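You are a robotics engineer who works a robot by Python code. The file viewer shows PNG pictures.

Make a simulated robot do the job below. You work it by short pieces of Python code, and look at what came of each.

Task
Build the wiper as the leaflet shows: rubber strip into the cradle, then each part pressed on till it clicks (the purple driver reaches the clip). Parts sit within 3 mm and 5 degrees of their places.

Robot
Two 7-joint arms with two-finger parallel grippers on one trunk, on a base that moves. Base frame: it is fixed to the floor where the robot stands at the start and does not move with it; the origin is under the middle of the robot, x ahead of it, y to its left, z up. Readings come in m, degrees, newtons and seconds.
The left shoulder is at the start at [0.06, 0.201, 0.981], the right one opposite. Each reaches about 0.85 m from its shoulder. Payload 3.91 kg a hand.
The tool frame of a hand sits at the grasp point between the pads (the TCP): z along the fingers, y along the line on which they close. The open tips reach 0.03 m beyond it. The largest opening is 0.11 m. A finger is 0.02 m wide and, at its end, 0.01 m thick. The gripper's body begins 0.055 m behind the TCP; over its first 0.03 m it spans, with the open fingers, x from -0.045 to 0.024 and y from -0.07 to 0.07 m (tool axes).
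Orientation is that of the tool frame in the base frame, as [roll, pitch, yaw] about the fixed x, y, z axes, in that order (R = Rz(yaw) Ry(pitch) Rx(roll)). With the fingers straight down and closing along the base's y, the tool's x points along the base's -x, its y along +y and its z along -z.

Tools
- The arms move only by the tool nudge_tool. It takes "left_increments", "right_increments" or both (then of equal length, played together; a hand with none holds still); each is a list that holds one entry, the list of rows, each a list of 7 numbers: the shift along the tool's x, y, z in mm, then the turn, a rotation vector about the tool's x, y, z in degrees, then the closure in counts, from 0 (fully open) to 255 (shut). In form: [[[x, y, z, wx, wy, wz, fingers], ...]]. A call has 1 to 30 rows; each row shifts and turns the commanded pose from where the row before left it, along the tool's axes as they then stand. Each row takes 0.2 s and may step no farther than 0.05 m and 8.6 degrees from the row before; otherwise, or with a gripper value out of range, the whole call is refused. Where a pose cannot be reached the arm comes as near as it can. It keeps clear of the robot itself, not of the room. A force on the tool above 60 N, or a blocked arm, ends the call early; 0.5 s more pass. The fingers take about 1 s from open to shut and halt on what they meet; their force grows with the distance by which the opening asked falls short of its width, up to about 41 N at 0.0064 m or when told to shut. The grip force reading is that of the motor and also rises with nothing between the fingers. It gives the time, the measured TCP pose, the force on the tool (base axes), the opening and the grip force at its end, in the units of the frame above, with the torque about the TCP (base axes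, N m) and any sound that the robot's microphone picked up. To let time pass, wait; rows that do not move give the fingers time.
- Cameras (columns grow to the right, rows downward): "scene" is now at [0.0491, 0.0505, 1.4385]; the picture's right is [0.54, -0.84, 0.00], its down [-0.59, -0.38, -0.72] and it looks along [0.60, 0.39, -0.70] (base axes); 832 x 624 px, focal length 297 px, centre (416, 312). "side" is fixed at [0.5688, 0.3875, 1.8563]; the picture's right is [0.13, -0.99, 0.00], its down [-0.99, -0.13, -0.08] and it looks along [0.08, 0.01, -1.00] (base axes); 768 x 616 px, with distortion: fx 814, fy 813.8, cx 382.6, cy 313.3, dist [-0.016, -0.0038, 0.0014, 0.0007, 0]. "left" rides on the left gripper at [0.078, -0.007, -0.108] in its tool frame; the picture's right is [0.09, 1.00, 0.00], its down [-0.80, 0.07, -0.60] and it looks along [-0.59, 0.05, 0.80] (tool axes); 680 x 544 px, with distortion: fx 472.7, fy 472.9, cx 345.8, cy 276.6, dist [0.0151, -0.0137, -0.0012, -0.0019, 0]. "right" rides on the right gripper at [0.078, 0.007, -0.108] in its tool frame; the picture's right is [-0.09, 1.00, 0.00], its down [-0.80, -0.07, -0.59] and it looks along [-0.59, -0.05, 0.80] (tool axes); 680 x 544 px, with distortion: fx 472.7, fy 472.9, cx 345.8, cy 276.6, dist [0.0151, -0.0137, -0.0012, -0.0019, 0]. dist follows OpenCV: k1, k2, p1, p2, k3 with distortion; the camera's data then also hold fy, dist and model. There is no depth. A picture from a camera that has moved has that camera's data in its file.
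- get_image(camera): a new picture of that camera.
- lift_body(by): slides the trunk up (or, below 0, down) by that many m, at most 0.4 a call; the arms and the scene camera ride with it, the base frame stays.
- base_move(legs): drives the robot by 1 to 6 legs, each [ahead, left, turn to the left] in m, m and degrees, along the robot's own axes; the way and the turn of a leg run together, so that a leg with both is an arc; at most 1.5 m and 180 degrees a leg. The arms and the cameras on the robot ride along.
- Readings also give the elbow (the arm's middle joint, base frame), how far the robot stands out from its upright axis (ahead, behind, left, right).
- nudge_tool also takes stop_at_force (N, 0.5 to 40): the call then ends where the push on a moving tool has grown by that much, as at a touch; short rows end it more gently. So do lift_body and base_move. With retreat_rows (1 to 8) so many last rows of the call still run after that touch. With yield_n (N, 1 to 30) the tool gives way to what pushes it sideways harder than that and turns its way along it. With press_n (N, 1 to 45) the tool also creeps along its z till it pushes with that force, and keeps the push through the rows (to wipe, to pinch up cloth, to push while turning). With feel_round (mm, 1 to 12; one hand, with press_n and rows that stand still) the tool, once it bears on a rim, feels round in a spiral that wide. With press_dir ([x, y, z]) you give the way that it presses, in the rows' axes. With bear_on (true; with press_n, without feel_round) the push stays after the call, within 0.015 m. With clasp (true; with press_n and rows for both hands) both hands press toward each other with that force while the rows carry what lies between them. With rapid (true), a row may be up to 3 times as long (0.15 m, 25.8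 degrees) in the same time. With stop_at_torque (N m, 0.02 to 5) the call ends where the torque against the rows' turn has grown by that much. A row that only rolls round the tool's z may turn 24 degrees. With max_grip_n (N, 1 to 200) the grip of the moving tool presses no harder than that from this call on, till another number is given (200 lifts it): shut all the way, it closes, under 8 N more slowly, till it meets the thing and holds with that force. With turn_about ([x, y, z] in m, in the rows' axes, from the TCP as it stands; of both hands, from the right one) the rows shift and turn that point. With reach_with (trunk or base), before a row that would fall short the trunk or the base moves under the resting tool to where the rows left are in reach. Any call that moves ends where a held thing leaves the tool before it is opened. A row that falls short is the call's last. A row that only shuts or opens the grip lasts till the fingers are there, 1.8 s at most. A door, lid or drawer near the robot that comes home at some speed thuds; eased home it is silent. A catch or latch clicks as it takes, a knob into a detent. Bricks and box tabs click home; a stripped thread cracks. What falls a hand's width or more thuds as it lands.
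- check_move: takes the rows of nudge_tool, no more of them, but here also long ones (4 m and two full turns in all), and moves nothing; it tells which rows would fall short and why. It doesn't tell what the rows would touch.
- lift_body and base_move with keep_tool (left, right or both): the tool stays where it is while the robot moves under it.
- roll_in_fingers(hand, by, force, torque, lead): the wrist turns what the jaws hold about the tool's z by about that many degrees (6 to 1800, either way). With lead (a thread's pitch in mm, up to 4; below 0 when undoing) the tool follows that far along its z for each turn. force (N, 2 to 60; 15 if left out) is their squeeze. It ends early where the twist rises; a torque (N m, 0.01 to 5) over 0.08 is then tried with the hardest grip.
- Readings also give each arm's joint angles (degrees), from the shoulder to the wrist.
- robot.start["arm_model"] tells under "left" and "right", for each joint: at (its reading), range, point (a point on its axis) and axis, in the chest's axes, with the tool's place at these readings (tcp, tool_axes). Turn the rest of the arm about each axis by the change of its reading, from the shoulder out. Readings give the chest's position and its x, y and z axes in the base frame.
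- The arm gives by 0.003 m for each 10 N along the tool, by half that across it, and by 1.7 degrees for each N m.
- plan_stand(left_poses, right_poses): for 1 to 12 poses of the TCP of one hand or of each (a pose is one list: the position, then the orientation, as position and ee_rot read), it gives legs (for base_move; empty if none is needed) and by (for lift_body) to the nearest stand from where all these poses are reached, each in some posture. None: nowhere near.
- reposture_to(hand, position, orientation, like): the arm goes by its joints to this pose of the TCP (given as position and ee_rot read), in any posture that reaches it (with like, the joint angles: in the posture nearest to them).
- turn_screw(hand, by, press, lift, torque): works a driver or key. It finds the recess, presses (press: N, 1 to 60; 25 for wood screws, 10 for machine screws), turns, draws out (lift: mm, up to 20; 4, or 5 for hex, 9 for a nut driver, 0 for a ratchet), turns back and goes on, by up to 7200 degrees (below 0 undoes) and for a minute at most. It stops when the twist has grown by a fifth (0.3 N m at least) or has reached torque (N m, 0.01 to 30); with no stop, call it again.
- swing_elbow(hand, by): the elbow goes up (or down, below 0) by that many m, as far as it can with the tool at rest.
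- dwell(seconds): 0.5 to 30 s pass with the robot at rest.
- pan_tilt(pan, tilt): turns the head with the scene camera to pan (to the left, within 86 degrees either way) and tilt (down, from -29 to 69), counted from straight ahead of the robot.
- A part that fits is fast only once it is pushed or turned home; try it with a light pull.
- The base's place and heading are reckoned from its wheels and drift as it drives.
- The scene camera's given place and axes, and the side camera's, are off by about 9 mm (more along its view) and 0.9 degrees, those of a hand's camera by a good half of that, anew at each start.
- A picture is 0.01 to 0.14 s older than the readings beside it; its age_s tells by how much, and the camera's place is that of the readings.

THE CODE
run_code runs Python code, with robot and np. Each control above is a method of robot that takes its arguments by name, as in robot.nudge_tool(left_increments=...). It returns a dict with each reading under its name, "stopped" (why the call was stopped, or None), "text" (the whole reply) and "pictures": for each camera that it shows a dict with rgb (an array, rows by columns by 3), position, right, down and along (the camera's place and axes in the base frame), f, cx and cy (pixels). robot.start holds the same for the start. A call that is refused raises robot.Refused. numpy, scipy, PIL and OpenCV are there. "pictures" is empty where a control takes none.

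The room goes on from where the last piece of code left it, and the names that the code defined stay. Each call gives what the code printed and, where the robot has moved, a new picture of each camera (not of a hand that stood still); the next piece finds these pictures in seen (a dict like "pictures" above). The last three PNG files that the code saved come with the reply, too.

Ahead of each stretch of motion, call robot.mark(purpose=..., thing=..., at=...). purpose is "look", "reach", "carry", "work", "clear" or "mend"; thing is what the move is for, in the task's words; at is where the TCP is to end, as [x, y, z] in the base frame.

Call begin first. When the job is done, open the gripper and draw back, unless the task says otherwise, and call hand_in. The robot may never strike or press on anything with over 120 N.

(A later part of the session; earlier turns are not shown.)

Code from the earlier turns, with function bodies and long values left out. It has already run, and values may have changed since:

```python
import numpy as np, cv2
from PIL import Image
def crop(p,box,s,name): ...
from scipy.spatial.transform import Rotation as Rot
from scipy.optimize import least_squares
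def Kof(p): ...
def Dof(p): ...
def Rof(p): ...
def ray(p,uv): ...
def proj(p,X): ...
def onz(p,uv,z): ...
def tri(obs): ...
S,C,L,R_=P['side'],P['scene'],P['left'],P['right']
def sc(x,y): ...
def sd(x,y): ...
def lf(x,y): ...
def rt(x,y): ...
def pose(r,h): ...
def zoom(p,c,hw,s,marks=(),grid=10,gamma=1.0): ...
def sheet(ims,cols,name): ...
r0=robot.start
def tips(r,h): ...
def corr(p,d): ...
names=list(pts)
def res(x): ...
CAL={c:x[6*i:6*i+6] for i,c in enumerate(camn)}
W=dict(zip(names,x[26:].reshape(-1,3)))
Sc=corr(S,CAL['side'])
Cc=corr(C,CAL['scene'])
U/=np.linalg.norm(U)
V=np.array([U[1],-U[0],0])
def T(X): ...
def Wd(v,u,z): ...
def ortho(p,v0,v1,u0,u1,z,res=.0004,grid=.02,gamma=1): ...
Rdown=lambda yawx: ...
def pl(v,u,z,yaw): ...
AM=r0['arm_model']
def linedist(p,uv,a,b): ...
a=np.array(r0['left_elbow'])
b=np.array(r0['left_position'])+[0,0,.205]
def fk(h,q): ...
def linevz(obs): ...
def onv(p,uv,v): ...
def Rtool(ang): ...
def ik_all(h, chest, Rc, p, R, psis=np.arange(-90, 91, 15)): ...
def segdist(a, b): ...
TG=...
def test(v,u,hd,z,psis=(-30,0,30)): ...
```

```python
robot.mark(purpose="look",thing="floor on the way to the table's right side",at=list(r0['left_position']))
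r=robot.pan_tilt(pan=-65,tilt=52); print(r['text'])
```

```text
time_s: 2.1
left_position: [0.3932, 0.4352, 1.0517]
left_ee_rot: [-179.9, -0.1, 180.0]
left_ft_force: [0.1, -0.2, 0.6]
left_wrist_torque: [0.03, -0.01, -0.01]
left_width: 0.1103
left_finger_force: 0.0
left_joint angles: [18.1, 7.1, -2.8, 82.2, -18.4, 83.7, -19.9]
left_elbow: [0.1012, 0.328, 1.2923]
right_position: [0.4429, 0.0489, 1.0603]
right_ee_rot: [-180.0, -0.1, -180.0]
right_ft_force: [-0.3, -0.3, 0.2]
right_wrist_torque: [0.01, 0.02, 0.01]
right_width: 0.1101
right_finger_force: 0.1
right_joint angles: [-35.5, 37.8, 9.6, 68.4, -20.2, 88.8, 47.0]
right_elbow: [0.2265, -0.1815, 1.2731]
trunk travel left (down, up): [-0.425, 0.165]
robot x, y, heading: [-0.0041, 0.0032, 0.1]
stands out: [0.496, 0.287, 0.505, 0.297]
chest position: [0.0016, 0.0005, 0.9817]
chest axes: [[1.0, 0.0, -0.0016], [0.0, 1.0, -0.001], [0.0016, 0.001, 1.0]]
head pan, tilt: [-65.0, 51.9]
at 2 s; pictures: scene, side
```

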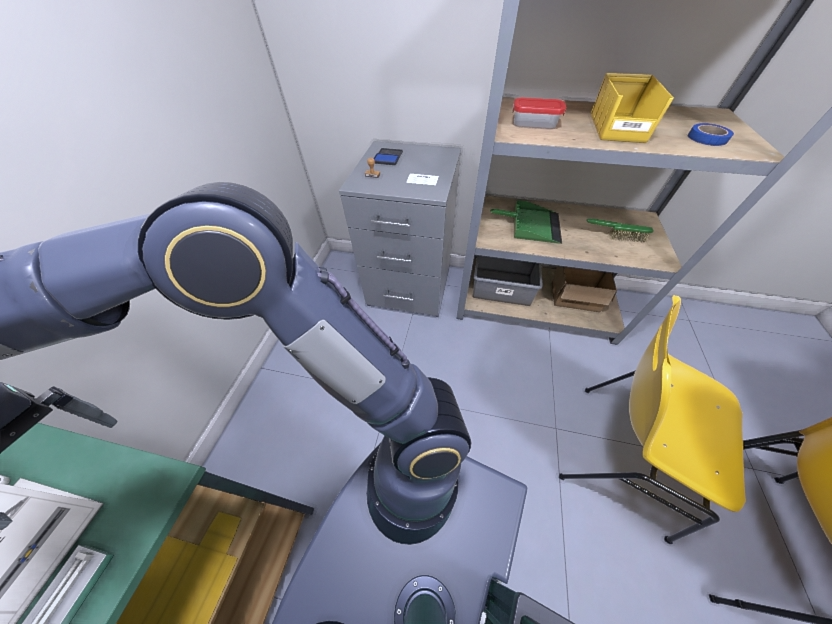

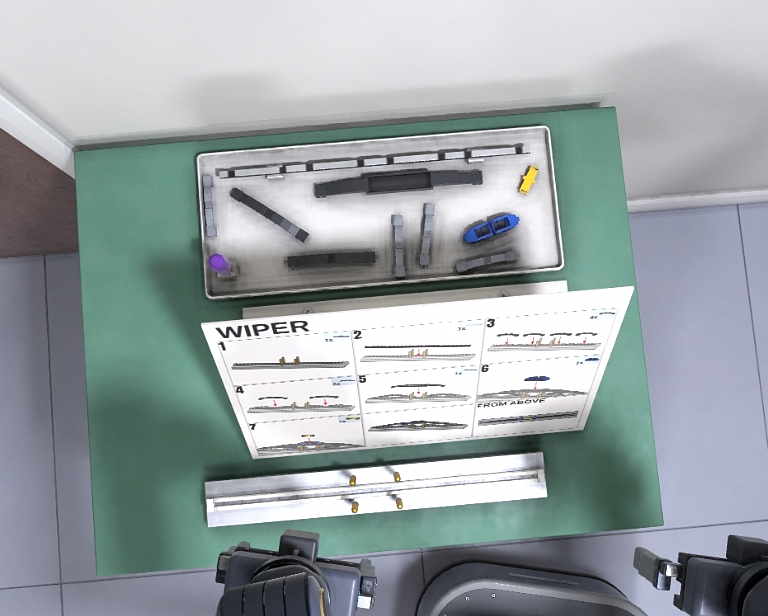

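```python
C2=corr(seen['scene'],CAL['scene'])
for k,uv,z in[('chair foot1',(562,476),0),('foot2',(587,390),0),('foot3',(668,540),0),('other foot',(712,598),0),('back top a',(677,297),.8),('back top b',(660,365),.8),('seat corner',(643,455),.45),('seat corner2',(740,510),.45),('cab1',(365,307),0),('cab2',(438,316),0),('shelf1',(461,318),0),('shelf2',(614,342),0),('leg',(311,511),0),('table',(204,467),.8)]:
    print(k,T(onz(C2,uv,z)))
Image.fromarray(zoom(seen['scene'],(440,470),(200,154),4,grid=20)).save('a.png')
```

```text
chair foot1 [-1.0611 -0.6832  0.    ]
foot2 [-1.2153 -1.1083  0.    ]
foot3 [-1.4323 -0.5433  0.    ]
other foot [-1.532  -0.4027  0.    ]
back top a [-1.1063 -1.0072  0.8   ]
back top b [-1.0027 -0.7721  0.8   ]
seat corner [-1.1342 -0.6813  0.45  ]
seat corner2 [-1.3551 -0.5876  0.45  ]
cab1 [ 0.0527 -1.3993  0.    ]
cab2 [-0.404  -1.4206  0.    ]
shelf1 [-0.5418 -1.4333  0.    ]
shelf2 [-1.4    -1.4367  0.    ]
leg [-0.0683 -0.3428  0.    ]
table [-0.0919 -0.3585  0.8   ]
at 2 s; pictures: a.png
```

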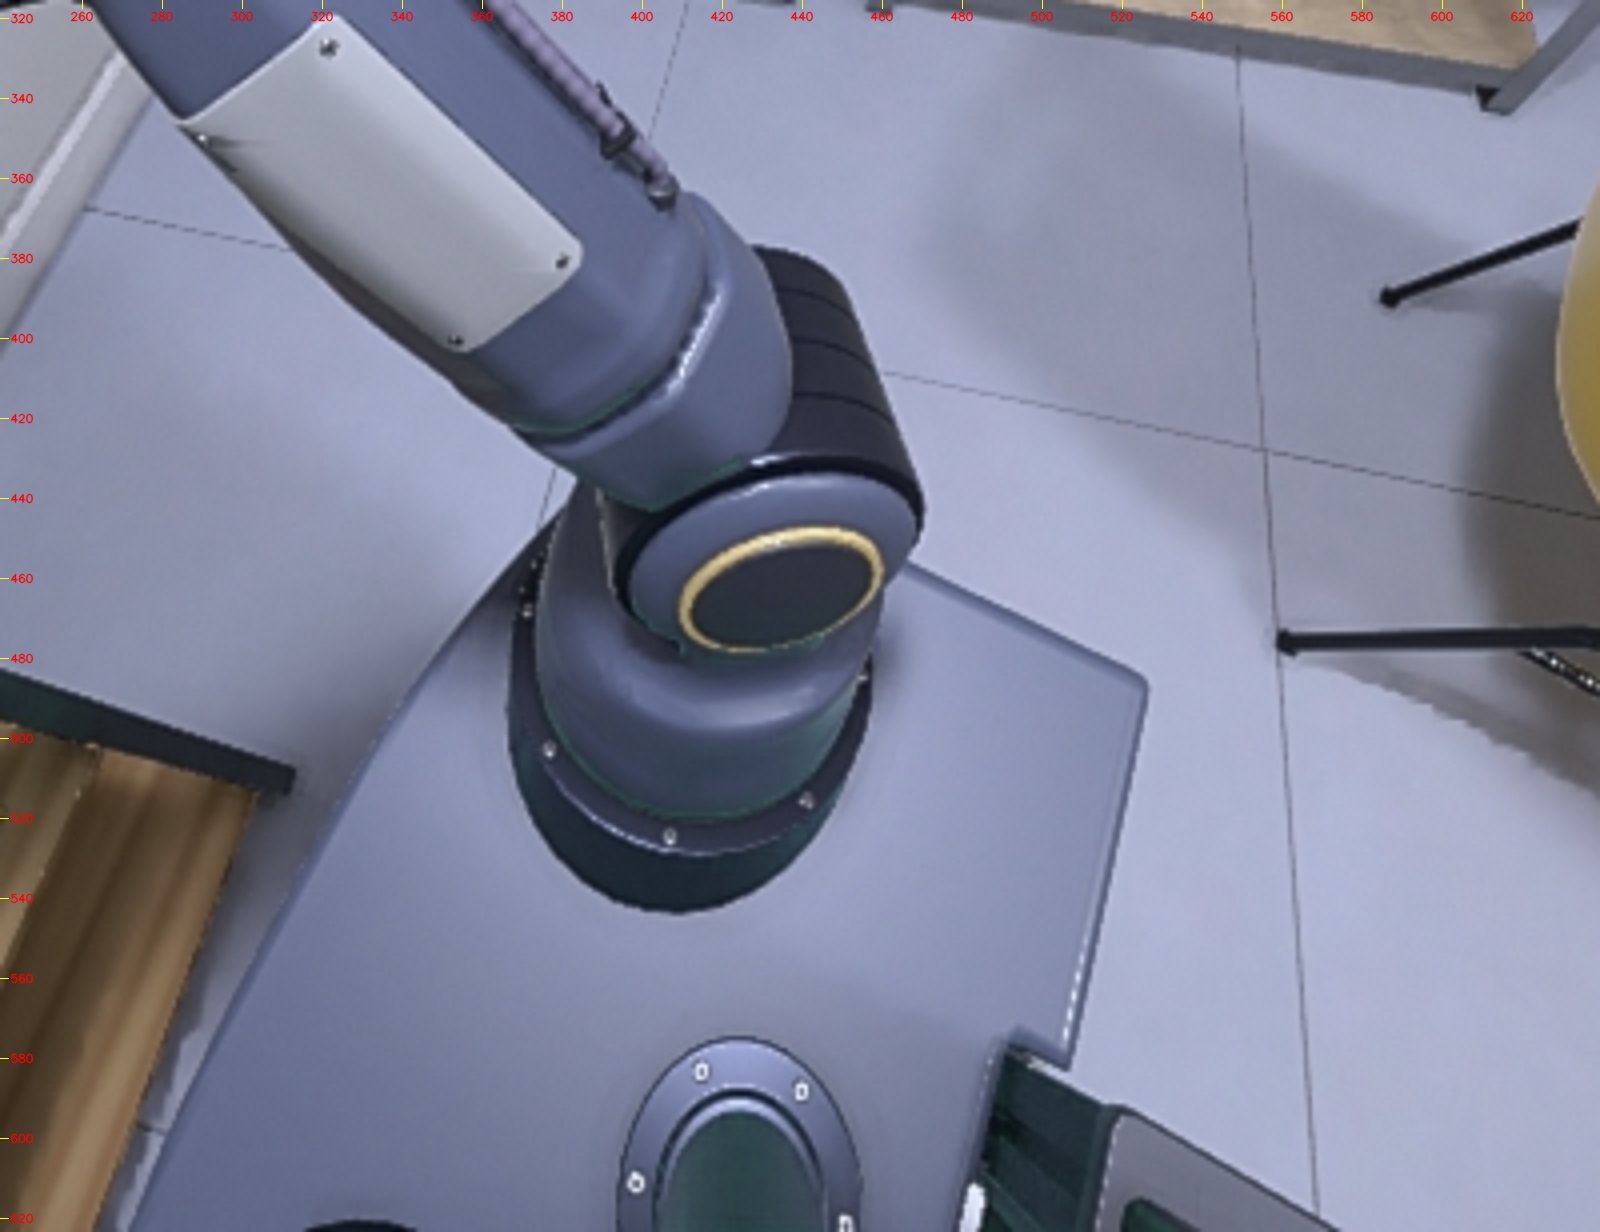

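```python
for z in(.72,.76,.80,.84):
    print(z,[onz(C2,uv,z)[:2].round(3).tolist() for uv in[(468,456),(526,485),(506,582),(385,436),(345,485),(310,545),(275,620)]])
# base outline fit (side camera)
ol=[(414.5,615),(417,600),(424,586),(440,570.5),(460,561.5),(475,559),(500,561.5),(540,567),(580,573),(600,578),(615,586),(626,596)]
def f(x):
    z,a,b,rr=x;o=[]
    for uv in ol:
        X=onz(Sc,uv,z)[:2]-[-.0041,.0032];q=np.abs(X)-[a-rr,b-rr]
        o.append(np.linalg.norm(np.maximum(q,0))+min(q.max(),0)-rr)
    return o
s=least_squares(f,[.1,.25,.25,.12]);print(s.x,s.fun)
print(robot.check_move(right_increments=[[[300,-430,0,0,0,60,0]]])['text'])
print(robot.check_move(left_increments=[[[200,60,0,0,0,-90,0]]])['text'])
```

```text
0.72 [[-0.02, -0.254], [-0.146, -0.252], [-0.147, -0.088], [0.166, -0.214], [0.195, -0.092], [0.199, 0.019], [0.191, 0.124]]
0.76 [[-0.018, -0.244], [-0.138, -0.242], [-0.139, -0.087], [0.157, -0.206], [0.184, -0.091], [0.188, 0.014], [0.18, 0.113]]
0.8 [[-0.016, -0.233], [-0.129, -0.232], [-0.13, -0.086], [0.148, -0.198], [0.173, -0.09], [0.178, 0.009], [0.17, 0.102]]
0.84 [[-0.015, -0.223], [-0.12, -0.221], [-0.121, -0.085], [0.139, -0.19], [0.163, -0.089], [0.167, 0.004], [0.16, 0.091]]
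[0.0942 0.2487 0.2395 0.1306] [-0.0013  0.0009  0.0012 -0.0003 -0.0011 -0.0001  0.0006  0.0009  0.     -0.001  -0.0003  0.0005]
every row is in reach
every row is in reach
at 2 s; pictures: scene, side
```

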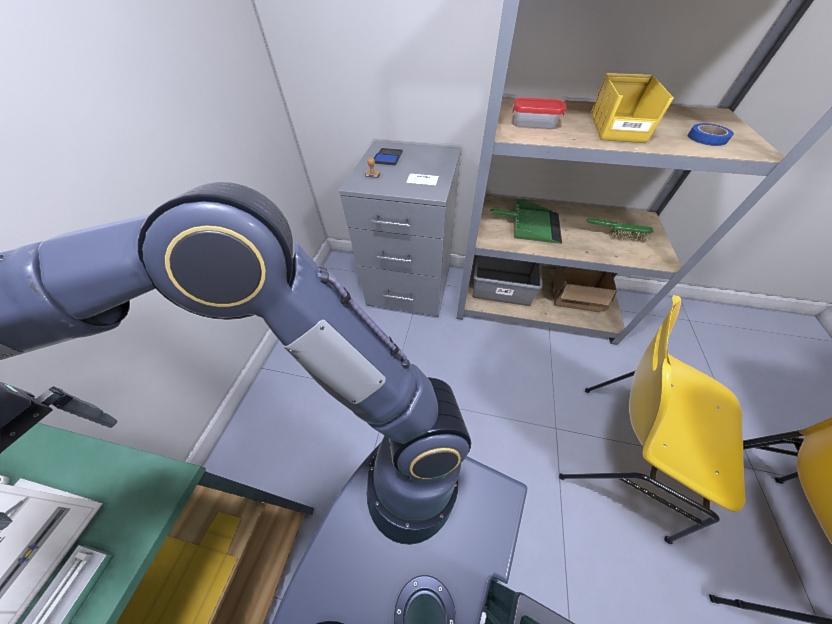

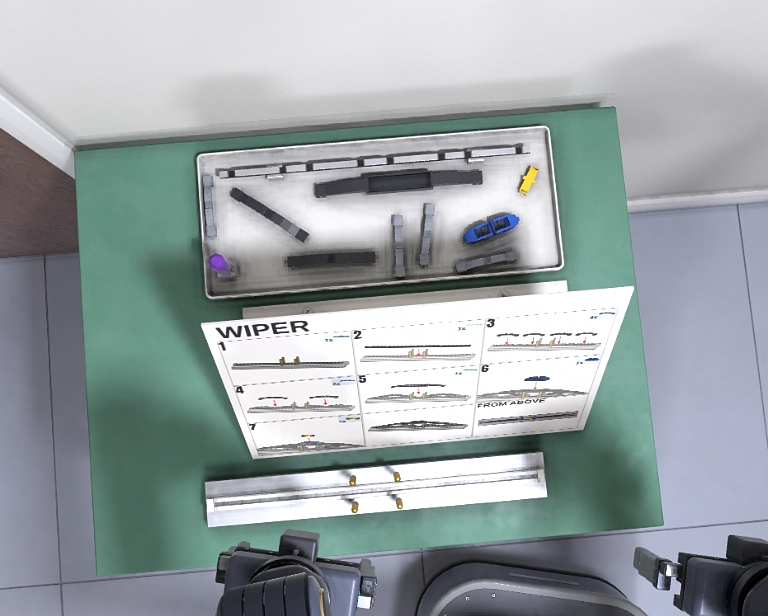

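```python
from scipy.spatial.transform import Slerp
from scipy.interpolate import splprep,splev
ST={'r':r,'g':{'left':0,'right':0}}
LOG=[];PICS=[]
def cnt(w): return float(np.clip(255*(1-w/.1103),0,255))
def keep(r):
    ST['r']=r;LOG.append({k:v for k,v in r.items() if k!='pictures'});return r
def cur(h='left'): return pose(ST['r'],h)
def rows_from(h,ps,Rs,gs,start=None):
    p,R=start if start is not None else cur(h);rows=[]
    for pn,Rn,g in zip(ps,Rs,gs):
        d=R.T@(pn-p)*1000;w=Rot.from_matrix(R.T@Rn).as_rotvec(degrees=True)
        rows.append([float(a) for a in np.r_[d,w,g]]);p,R=pn,Rn
    return rows
def path(h,wps,R1=None,g1=None,n=None,step=.042,rad=.06,rot=(0,1),gr=(0,1),start=None,dmax=7.5):
    p0,R0=start if start is not None else cur(h);R1=R0 if R1 is None else R1
    g0=ST['g'][h];g1=g0 if g1 is None else g1
    Wp=[p0]+[np.array(w,float) for w in wps];Q=[Wp[0]]
    for i in range(1,len(Wp)-1):
        a,b,c=Wp[i-1:i+2];la,lc=np.linalg.norm(b-a),np.linalg.norm(c-b);ri=rad[i-1] if not np.isscalar(rad) else rad
        ra=min(ri,la*(.9 if i==1 else .5));rc=min(ri,lc*(.9 if i==len(Wp)-2 else .5))
        s=b+(a-b)/la*ra;e=b+(c-b)/lc*rc
        for t in np.linspace(0,1,15): Q.append((1-t)**2*s+2*t*(1-t)*b+t*t*e)
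    Q.append(Wp[-1]);Q=np.array(Q);sl=np.r_[0,np.cumsum(np.linalg.norm(np.diff(Q,axis=0),axis=1)+1e-9)]
    rv=Rot.from_matrix(R0.T@R1).as_rotvec()
    def make(n):
        k=np.arange(n)+.5;m=min(2.5,n/2);w=np.minimum(1,np.minimum(k,n-k)/m+.1);s=np.cumsum(w)/w.sum()
        ps=np.array([np.interp(s*sl[-1],sl,Q[:,j]) for j in range(3)]).T
        fr=np.clip((s-rot[0])/(rot[1]-rot[0]),0,1);fg=np.clip((s-gr[0])/(gr[1]-gr[0]),0,1)
        Rs=[R0@Rot.from_rotvec(rv*f).as_matrix() for f in fr]
        return ps,Rs,g0+(g1-g0)*fg
    if n is None:
        for n in range(2,200):
            ps,Rs,gs=make(n);rw=np.array(rows_from(h,ps,Rs,gs,(p0,R0)))
            if np.linalg.norm(rw[:,:3],axis=1).max()<=step*1000 and np.linalg.norm(rw[:,3:6],axis=1).max()<=dmax: break
    ps,Rs,gs=make(n);return rows_from(h,ps,Rs,gs,(p0,R0))
def Ryaw(y): return Rot.from_euler('xyz',[180,0,y],degrees=True).as_matrix()
robot.mark(purpose="reach",thing="rubber strip",at=[0.19,0.53,1.19])
r=keep(robot.lift_body(by=0.14))
rl=path('left',[[.31,.51,1.19],[.19,.53,1.19]],Ryaw(-90),cnt(.06),n=20,rad=.1)
rr=path('right',[[.42,-.32,1.1],[.17,-.5,1.02]],Ryaw(100),0,n=20,rad=.3)
print(np.abs(np.array(rr)).max(0),robot.check_move(left_increments=[rl],right_increments=[rr])['text'])
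r=keep(robot.nudge_tool(left_increments=[rl],right_increments=[rr]));ST['g']['left']=cnt(.06);print(r['text'])
```

```text
[11.4878 35.7552 10.4434  0.0078  0.0092  4.4444  0.    ] every row is in reach
time_s: 8.9
left_position: [0.189, 0.5305, 1.1908]
left_ee_rot: [180.0, 0.1, -90.0]
left_ft_force: [-0.1, -0.5, 0.3]
left_wrist_torque: [-0.05, 0.0, 0.02]
left_width: 0.0601
left_finger_force: 0.0
left_joint angles: [35.3, -11.1, -18.7, 92.9, -15.3, 81.3, 35.9]
left_elbow: [0.0058, 0.2795, 1.4445]
right_position: [0.1682, -0.5033, 1.0199]
right_ee_rot: [179.5, 0.2, 100.2]
right_ft_force: [-0.1, 0.2, -0.5]
right_wrist_torque: [0.01, 0.01, -0.02]
right_width: 0.1101
right_finger_force: 0.0
right_joint angles: [21.6, -3.1, -43.4, 117.8, -13.7, 46.6, 22.2]
right_elbow: [0.043, -0.309, 1.4374]
left joints allow a turn about the tool's z of: [250.0, -140.0]
right joints allow a turn about the tool's z of: [150.0, -240.0]
trunk travel left (down, up): [-0.565, 0.025]
robot x, y, heading: [-0.0041, 0.0032, 0.1]
stands out: [0.287, 0.287, 0.582, 0.559]
chest position: [0.0008, 0.0005, 1.1194]
chest axes: [[1.0, 0.0, -0.0003], [0.0, 1.0, 0.0], [0.0003, 0.0, 1.0]]
head pan, tilt: [-65.0, 51.9]
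at 9 s; pictures: scene, right, left, side
```

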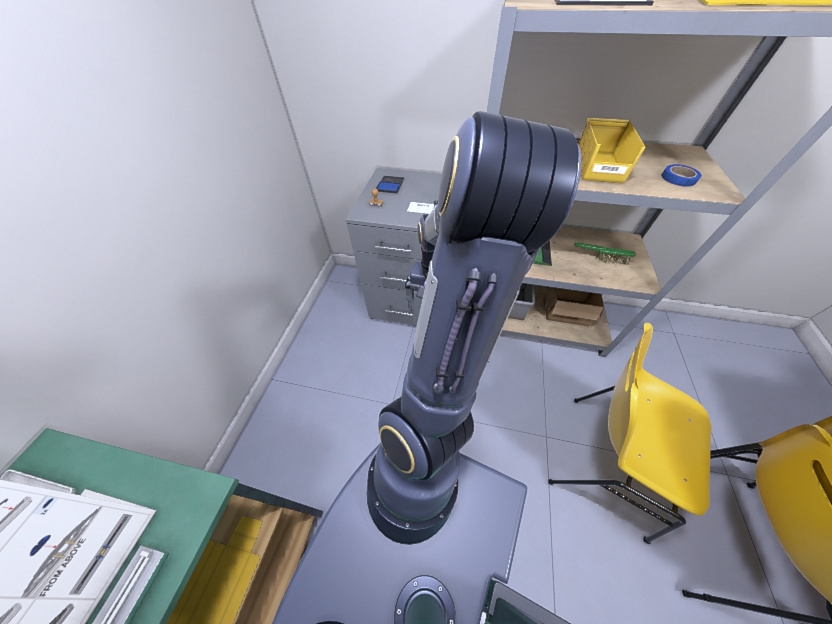

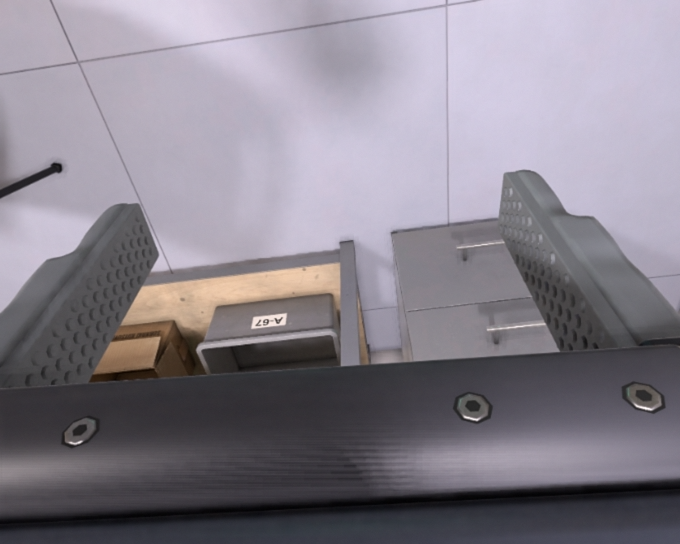

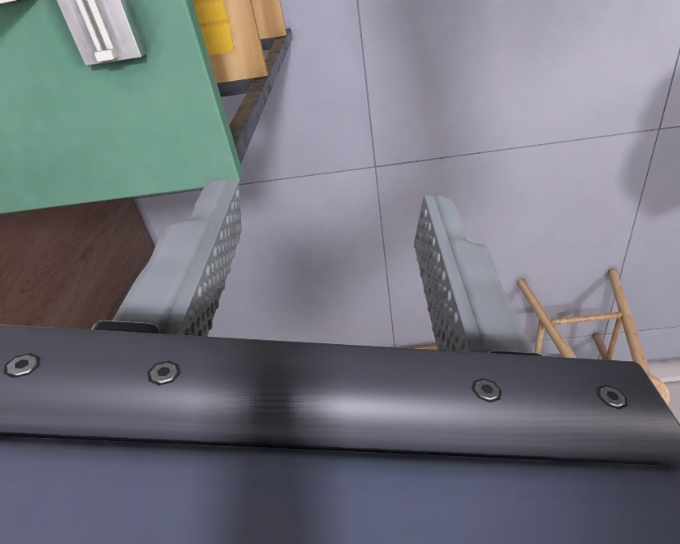

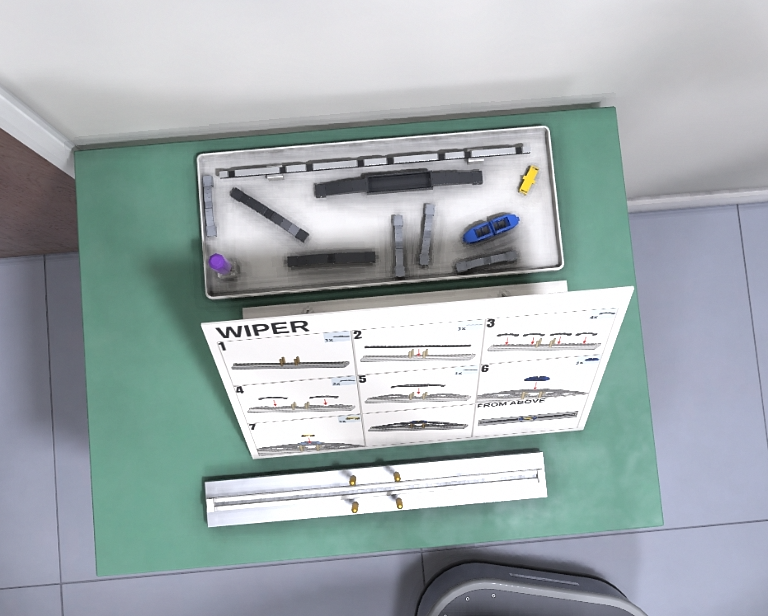

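```python
def leg_to(x,y,hd,xt,yt,ht):
    th=np.radians(ht-hd);d=np.array([xt-x,yt-y]);a=np.radians(hd)+th/2
    l=np.array([[np.cos(a),np.sin(a)],[-np.sin(a),np.cos(a)]])@d/np.sinc(th/2/np.pi)
    return [float(l[0]),float(l[1]),float(ht-hd)]
HV=np.degrees(np.arctan2(V[1],V[0]))
b0=ST['r']['robot x, y, heading'];A=Wd(-.44,-.69,0);B=Wd(.12,-.69,0)
legs=[leg_to(*b0,A[0],A[1],HV),leg_to(A[0],A[1],HV,B[0],B[1],HV)];print(legs,B)
robot.mark(purpose="reach",thing="rubber strip",at=[float(a) for a in Wd(.31,-.16,1.19)])
r=keep(robot.pan_tilt(pan=80,tilt=55))
r=keep(robot.base_move(legs=legs));print(r['text'])
```

```text
[[0.13021607503530838, -0.4225606122696537, 12.891024138089065], [0.5599999999999999, -4.301482840740057e-18, 0.0]] [ 0.7187 -0.275   0.    ]
time_s: 17.4
left_position: [0.7931, 0.282, 1.1923]
left_ee_rot: [-179.9, 0.1, -76.8]
left_ft_force: [0.6, 0.9, -0.3]
left_wrist_torque: [0.01, -0.05, -0.01]
left_width: 0.0601
left_finger_force: 0.1
left_joint angles: [35.3, -11.2, -18.6, 92.8, -15.4, 81.4, 35.9]
left_elbow: [0.6716, -0.0023, 1.444]
right_position: [1.0096, -0.7273, 1.0204]
right_ee_rot: [179.7, 0.2, 113.5]
right_ft_force: [0.5, -0.1, -0.3]
right_wrist_torque: [0.0, -0.02, -0.01]
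right_width: 0.1101
right_finger_force: 0.1
right_joint angles: [21.5, -2.9, -43.2, 117.7, -14.0, 46.8, 22.7]
right_elbow: [0.8443, -0.5666, 1.4406]
trunk travel left (down, up): [-0.563, 0.027]
robot x, y, heading: [0.7296, -0.276, 13.3]
stands out: [0.287, 0.287, 0.581, 0.559]
chest position: [0.7299, -0.2759, 1.1177]
chest axes: [[0.9736, 0.2284, -0.0005], [-0.2284, 0.9736, 0.0], [0.0005, 0.0001, 1.0]]
head pan, tilt: [79.9, 55.0]
at 17 s; pictures: scene, right, left, side
```

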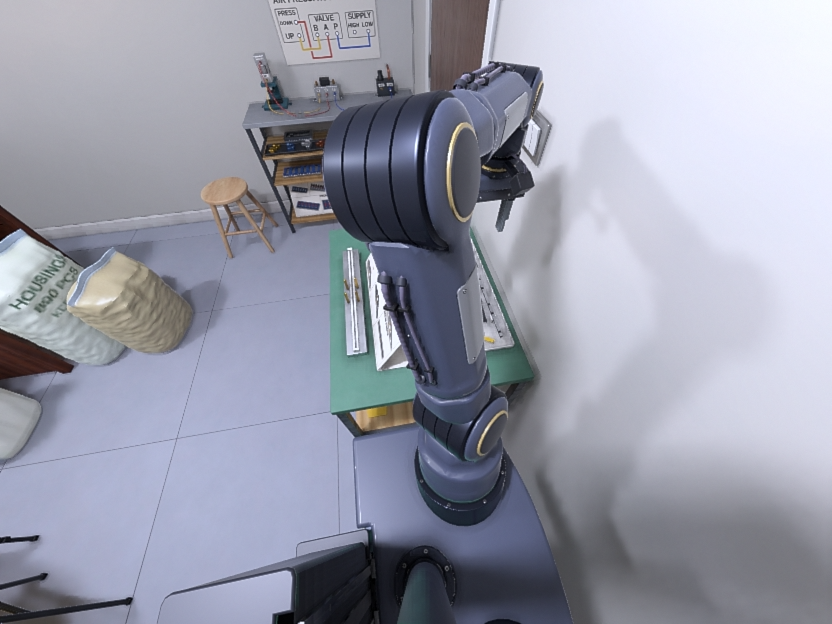

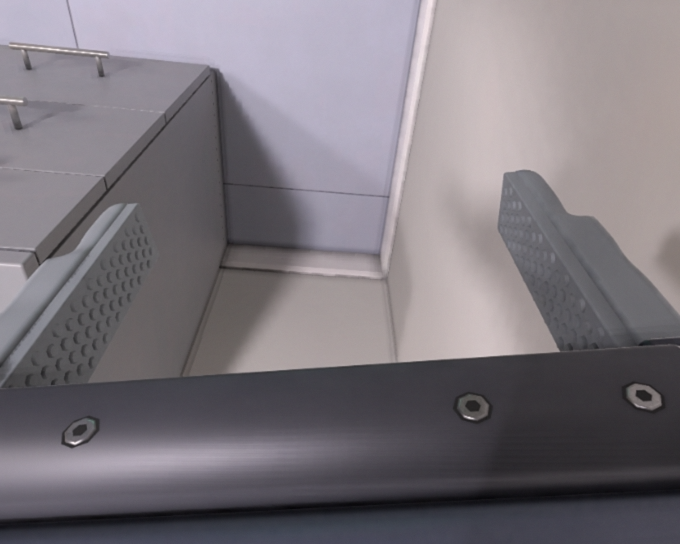

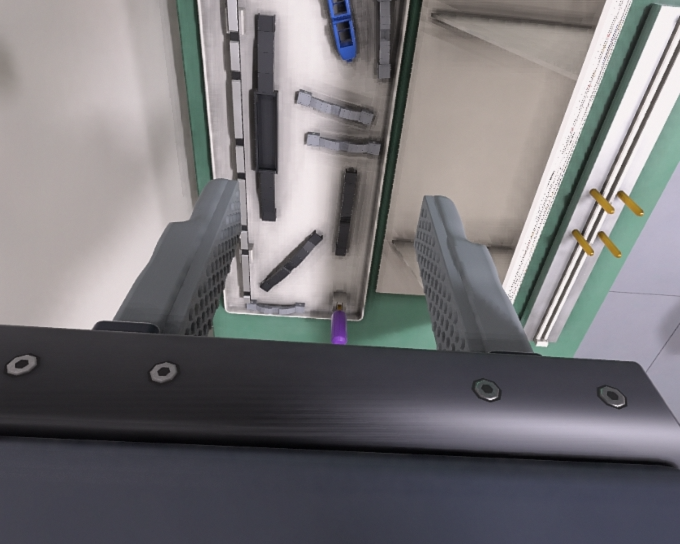

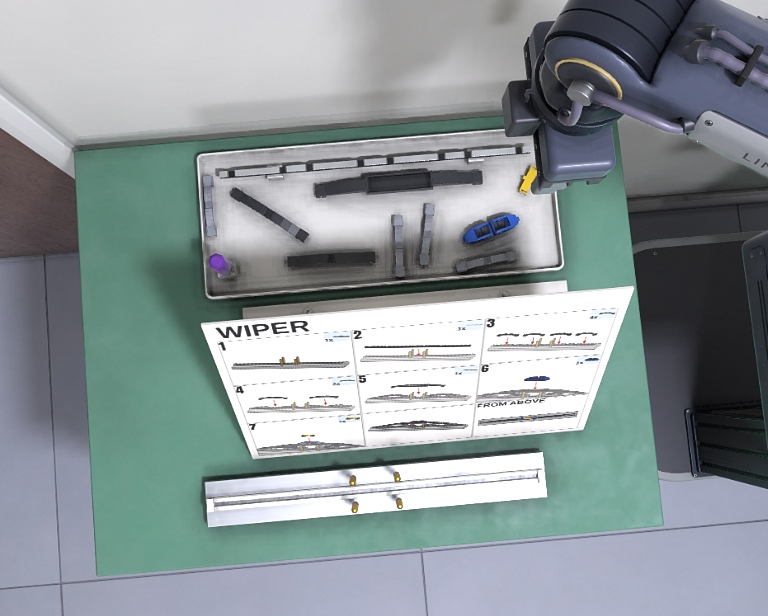

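```python
L1=seen['left'];C3=seen['scene'];S1=seen['side'];r1=ST['r']
L1c=corr(L1,CAL['left'])
mk=proj(L1c,[W[k] for k in names[:12]]);print(dict(zip(names,mk.round(1).tolist())))
Image.fromarray(zoom(L1,(595,180),(85,180),4.2,mk,grid=20)).save('a.png')
Image.fromarray(zoom(L1,(310,175),(130,175),4.2,grid=20)).save('b.png')
C3c=corr(C3,CAL['scene']);mk=proj(C3c,[W[k] for k in names]+[Wd(.466,-.3587,.8),Wd(.467,.356,.8)])
Image.fromarray(zoom(C3,(430,330),(115,115),6,mk,grid=20)).save('c.png')
print(T(np.r_[r1['robot x, y, heading'][:2],0]))
```

```text
{'plate far left': [517.7, 338.8], 'plate near left': [554.7, 341.1], 'plate far right': [662.7, -0.7], 'plate near right': [719.5, 6.4], 'pin FL': [590.2, 250.7], 'pin FR': [610.6, 208.4], 'pin NL': [617.6, 252.7], 'pin NR': [639.9, 210.4], 'leaf BL': [513.4, 300.6], 'leaf BR': [663.0, -81.1], 'leaf TL': [435.1, 470.9], 'leaf TR': [655.5, -127.8]}
[ 0.1304 -0.6934  0.    ]
at 17 s; pictures: a.png, b.png, c.png
```

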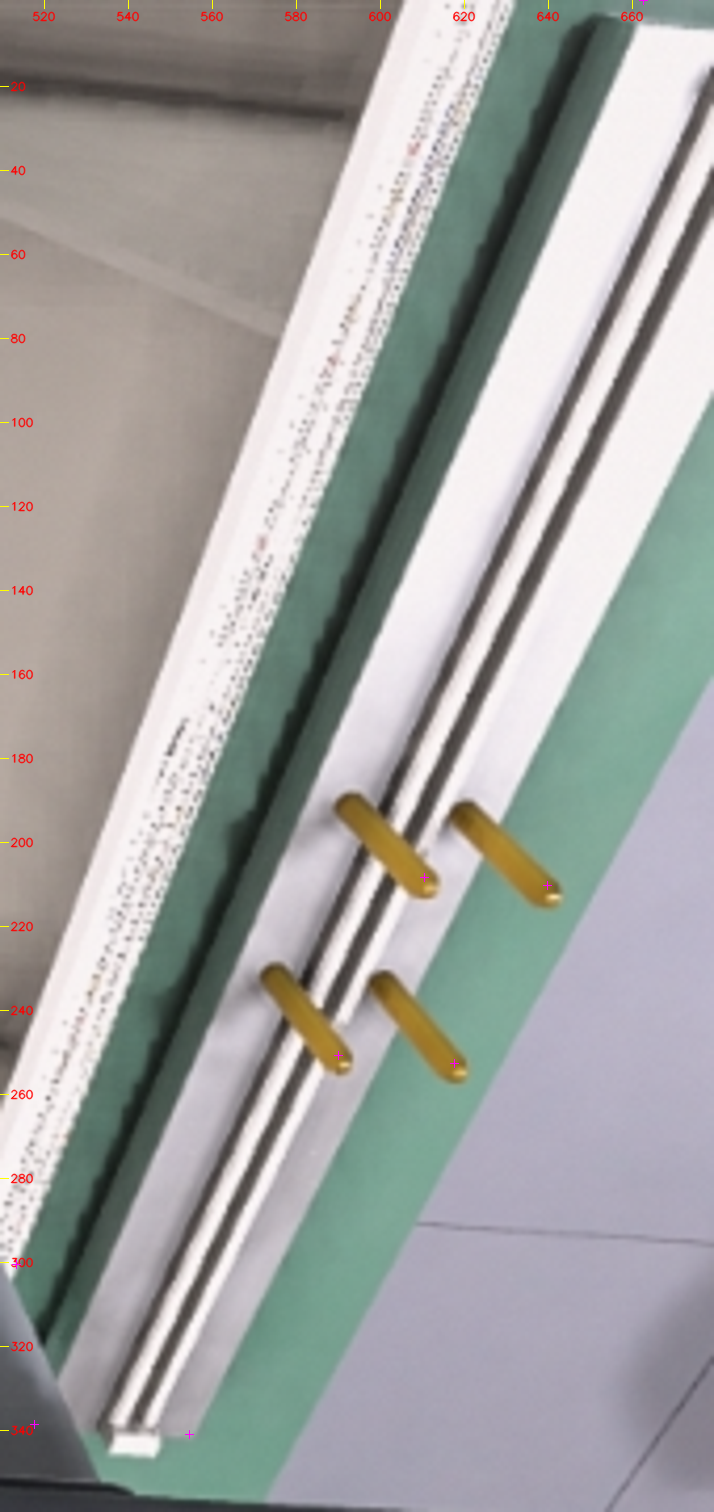

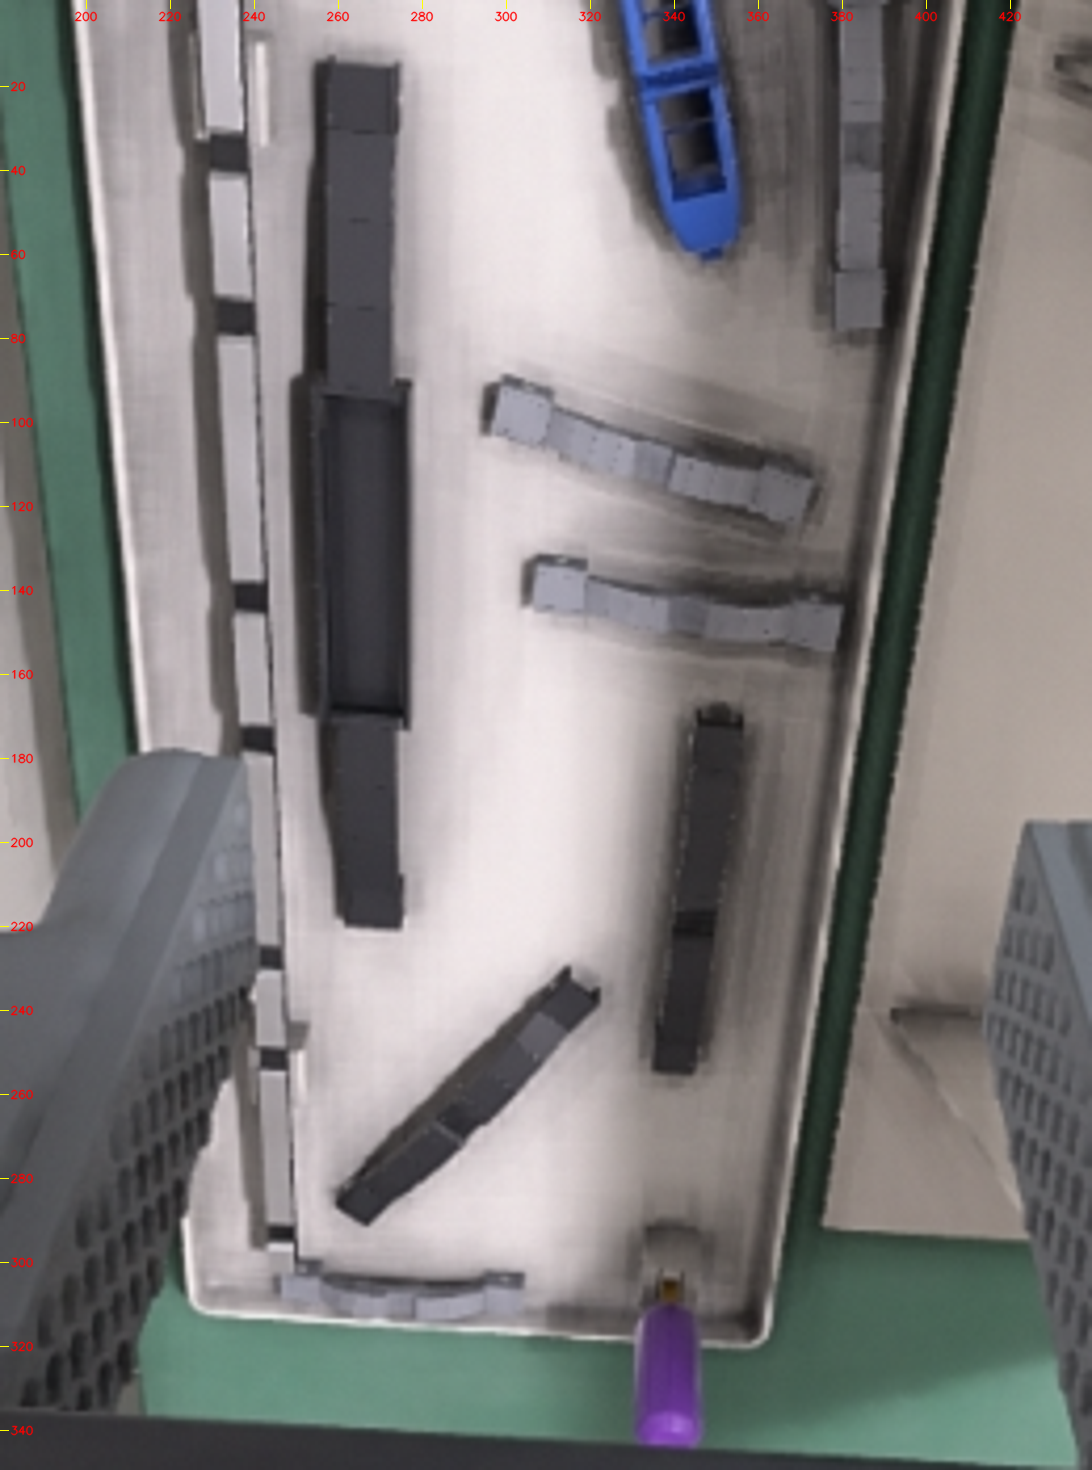

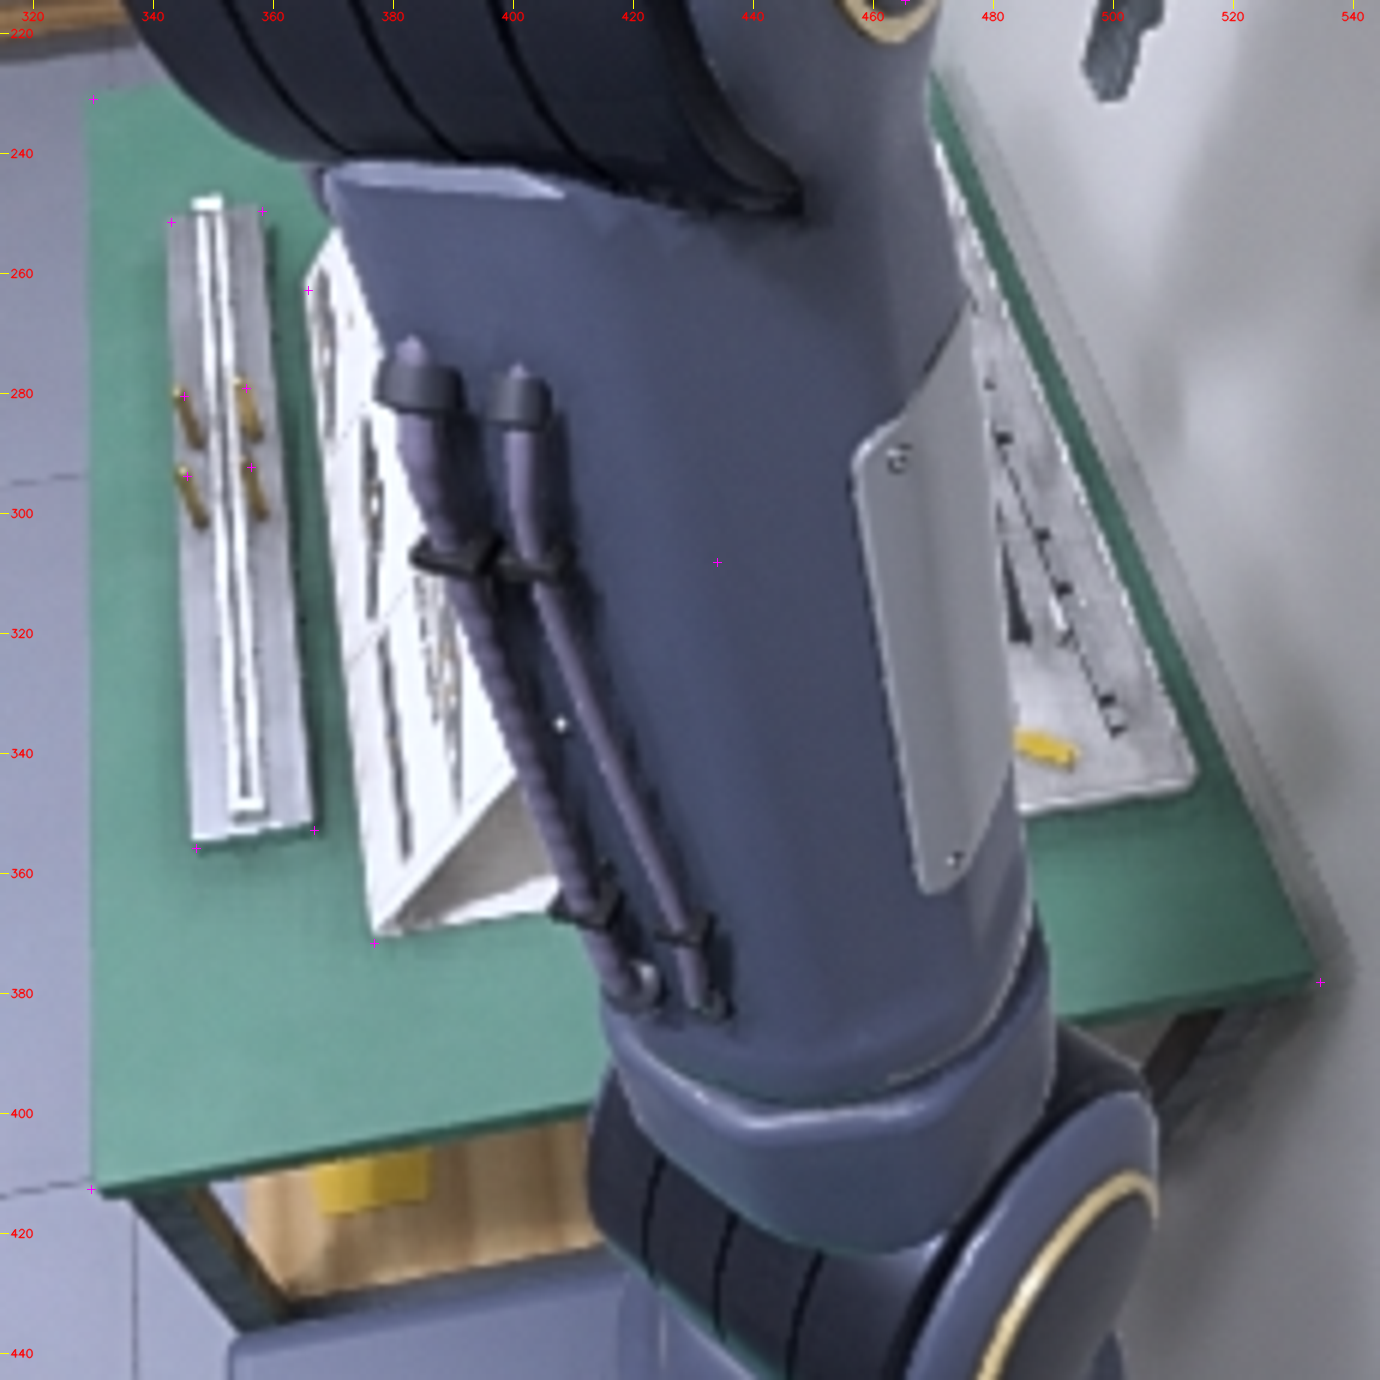

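```python
def plT(v,u,z,ang): return [float(a) for a in Wd(v,u,z)]+[float(a) for a in Rot.from_matrix(Rtool(ang)).as_euler('xyz',degrees=True)]
def after(legs,b=None):
    x,y,h=b or ST['r']['robot x, y, heading']
    for a,l,t in legs:
        th=np.radians(t);m=np.radians(h)+th/2;s=np.sinc(th/2/np.pi)
        x+=s*(a*np.cos(m)-l*np.sin(m));y+=s*(a*np.sin(m)+l*np.cos(m));h+=t
    return T([x,y,0])[:2],h-HV
for ks in(['y1'],['cL'],['y1','cL','cR','clip','drv','strip'],['cL','cR','clip','drv','strip']):
    o=robot.plan_stand(left_poses=[plT(*TG[k]) for k in ks]);print(ks,o['text'],after(o['legs']) if o.get('legs') is not None else None)
Image.fromarray(zoom(S1,(690,350),(78,160),4.5,gamma=.55,grid=20)).save('a.png')
Image.fromarray(zoom(C3,(300,560),(150,64),5,gamma=.8,grid=20)).save('b.png')
```

```text
['y1'] legs: None
by: None None
['cL'] legs: [[-0.525, 0.3, 0.0]]
by: 0.0 (array([-0.3962, -0.3962]), np.float64(0.30897586191093573))
['y1', 'cL', 'cR', 'clip', 'drv', 'strip'] legs: [[-0.525, 0.6, 0.0], [0.0, 0.0, -60.0]]
by: -0.1 (array([-0.3979, -0.0962]), np.float64(-59.69102413808907))
['cL', 'cR', 'clip', 'drv', 'strip'] legs: [[-0.525, 0.6, 0.0], [0.0, 0.0, -60.0]]
by: 0.0 (array([-0.3979, -0.0962]), np.float64(-59.69102413808907))
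at 17 s; pictures: scene, side, a.png, b.png
```

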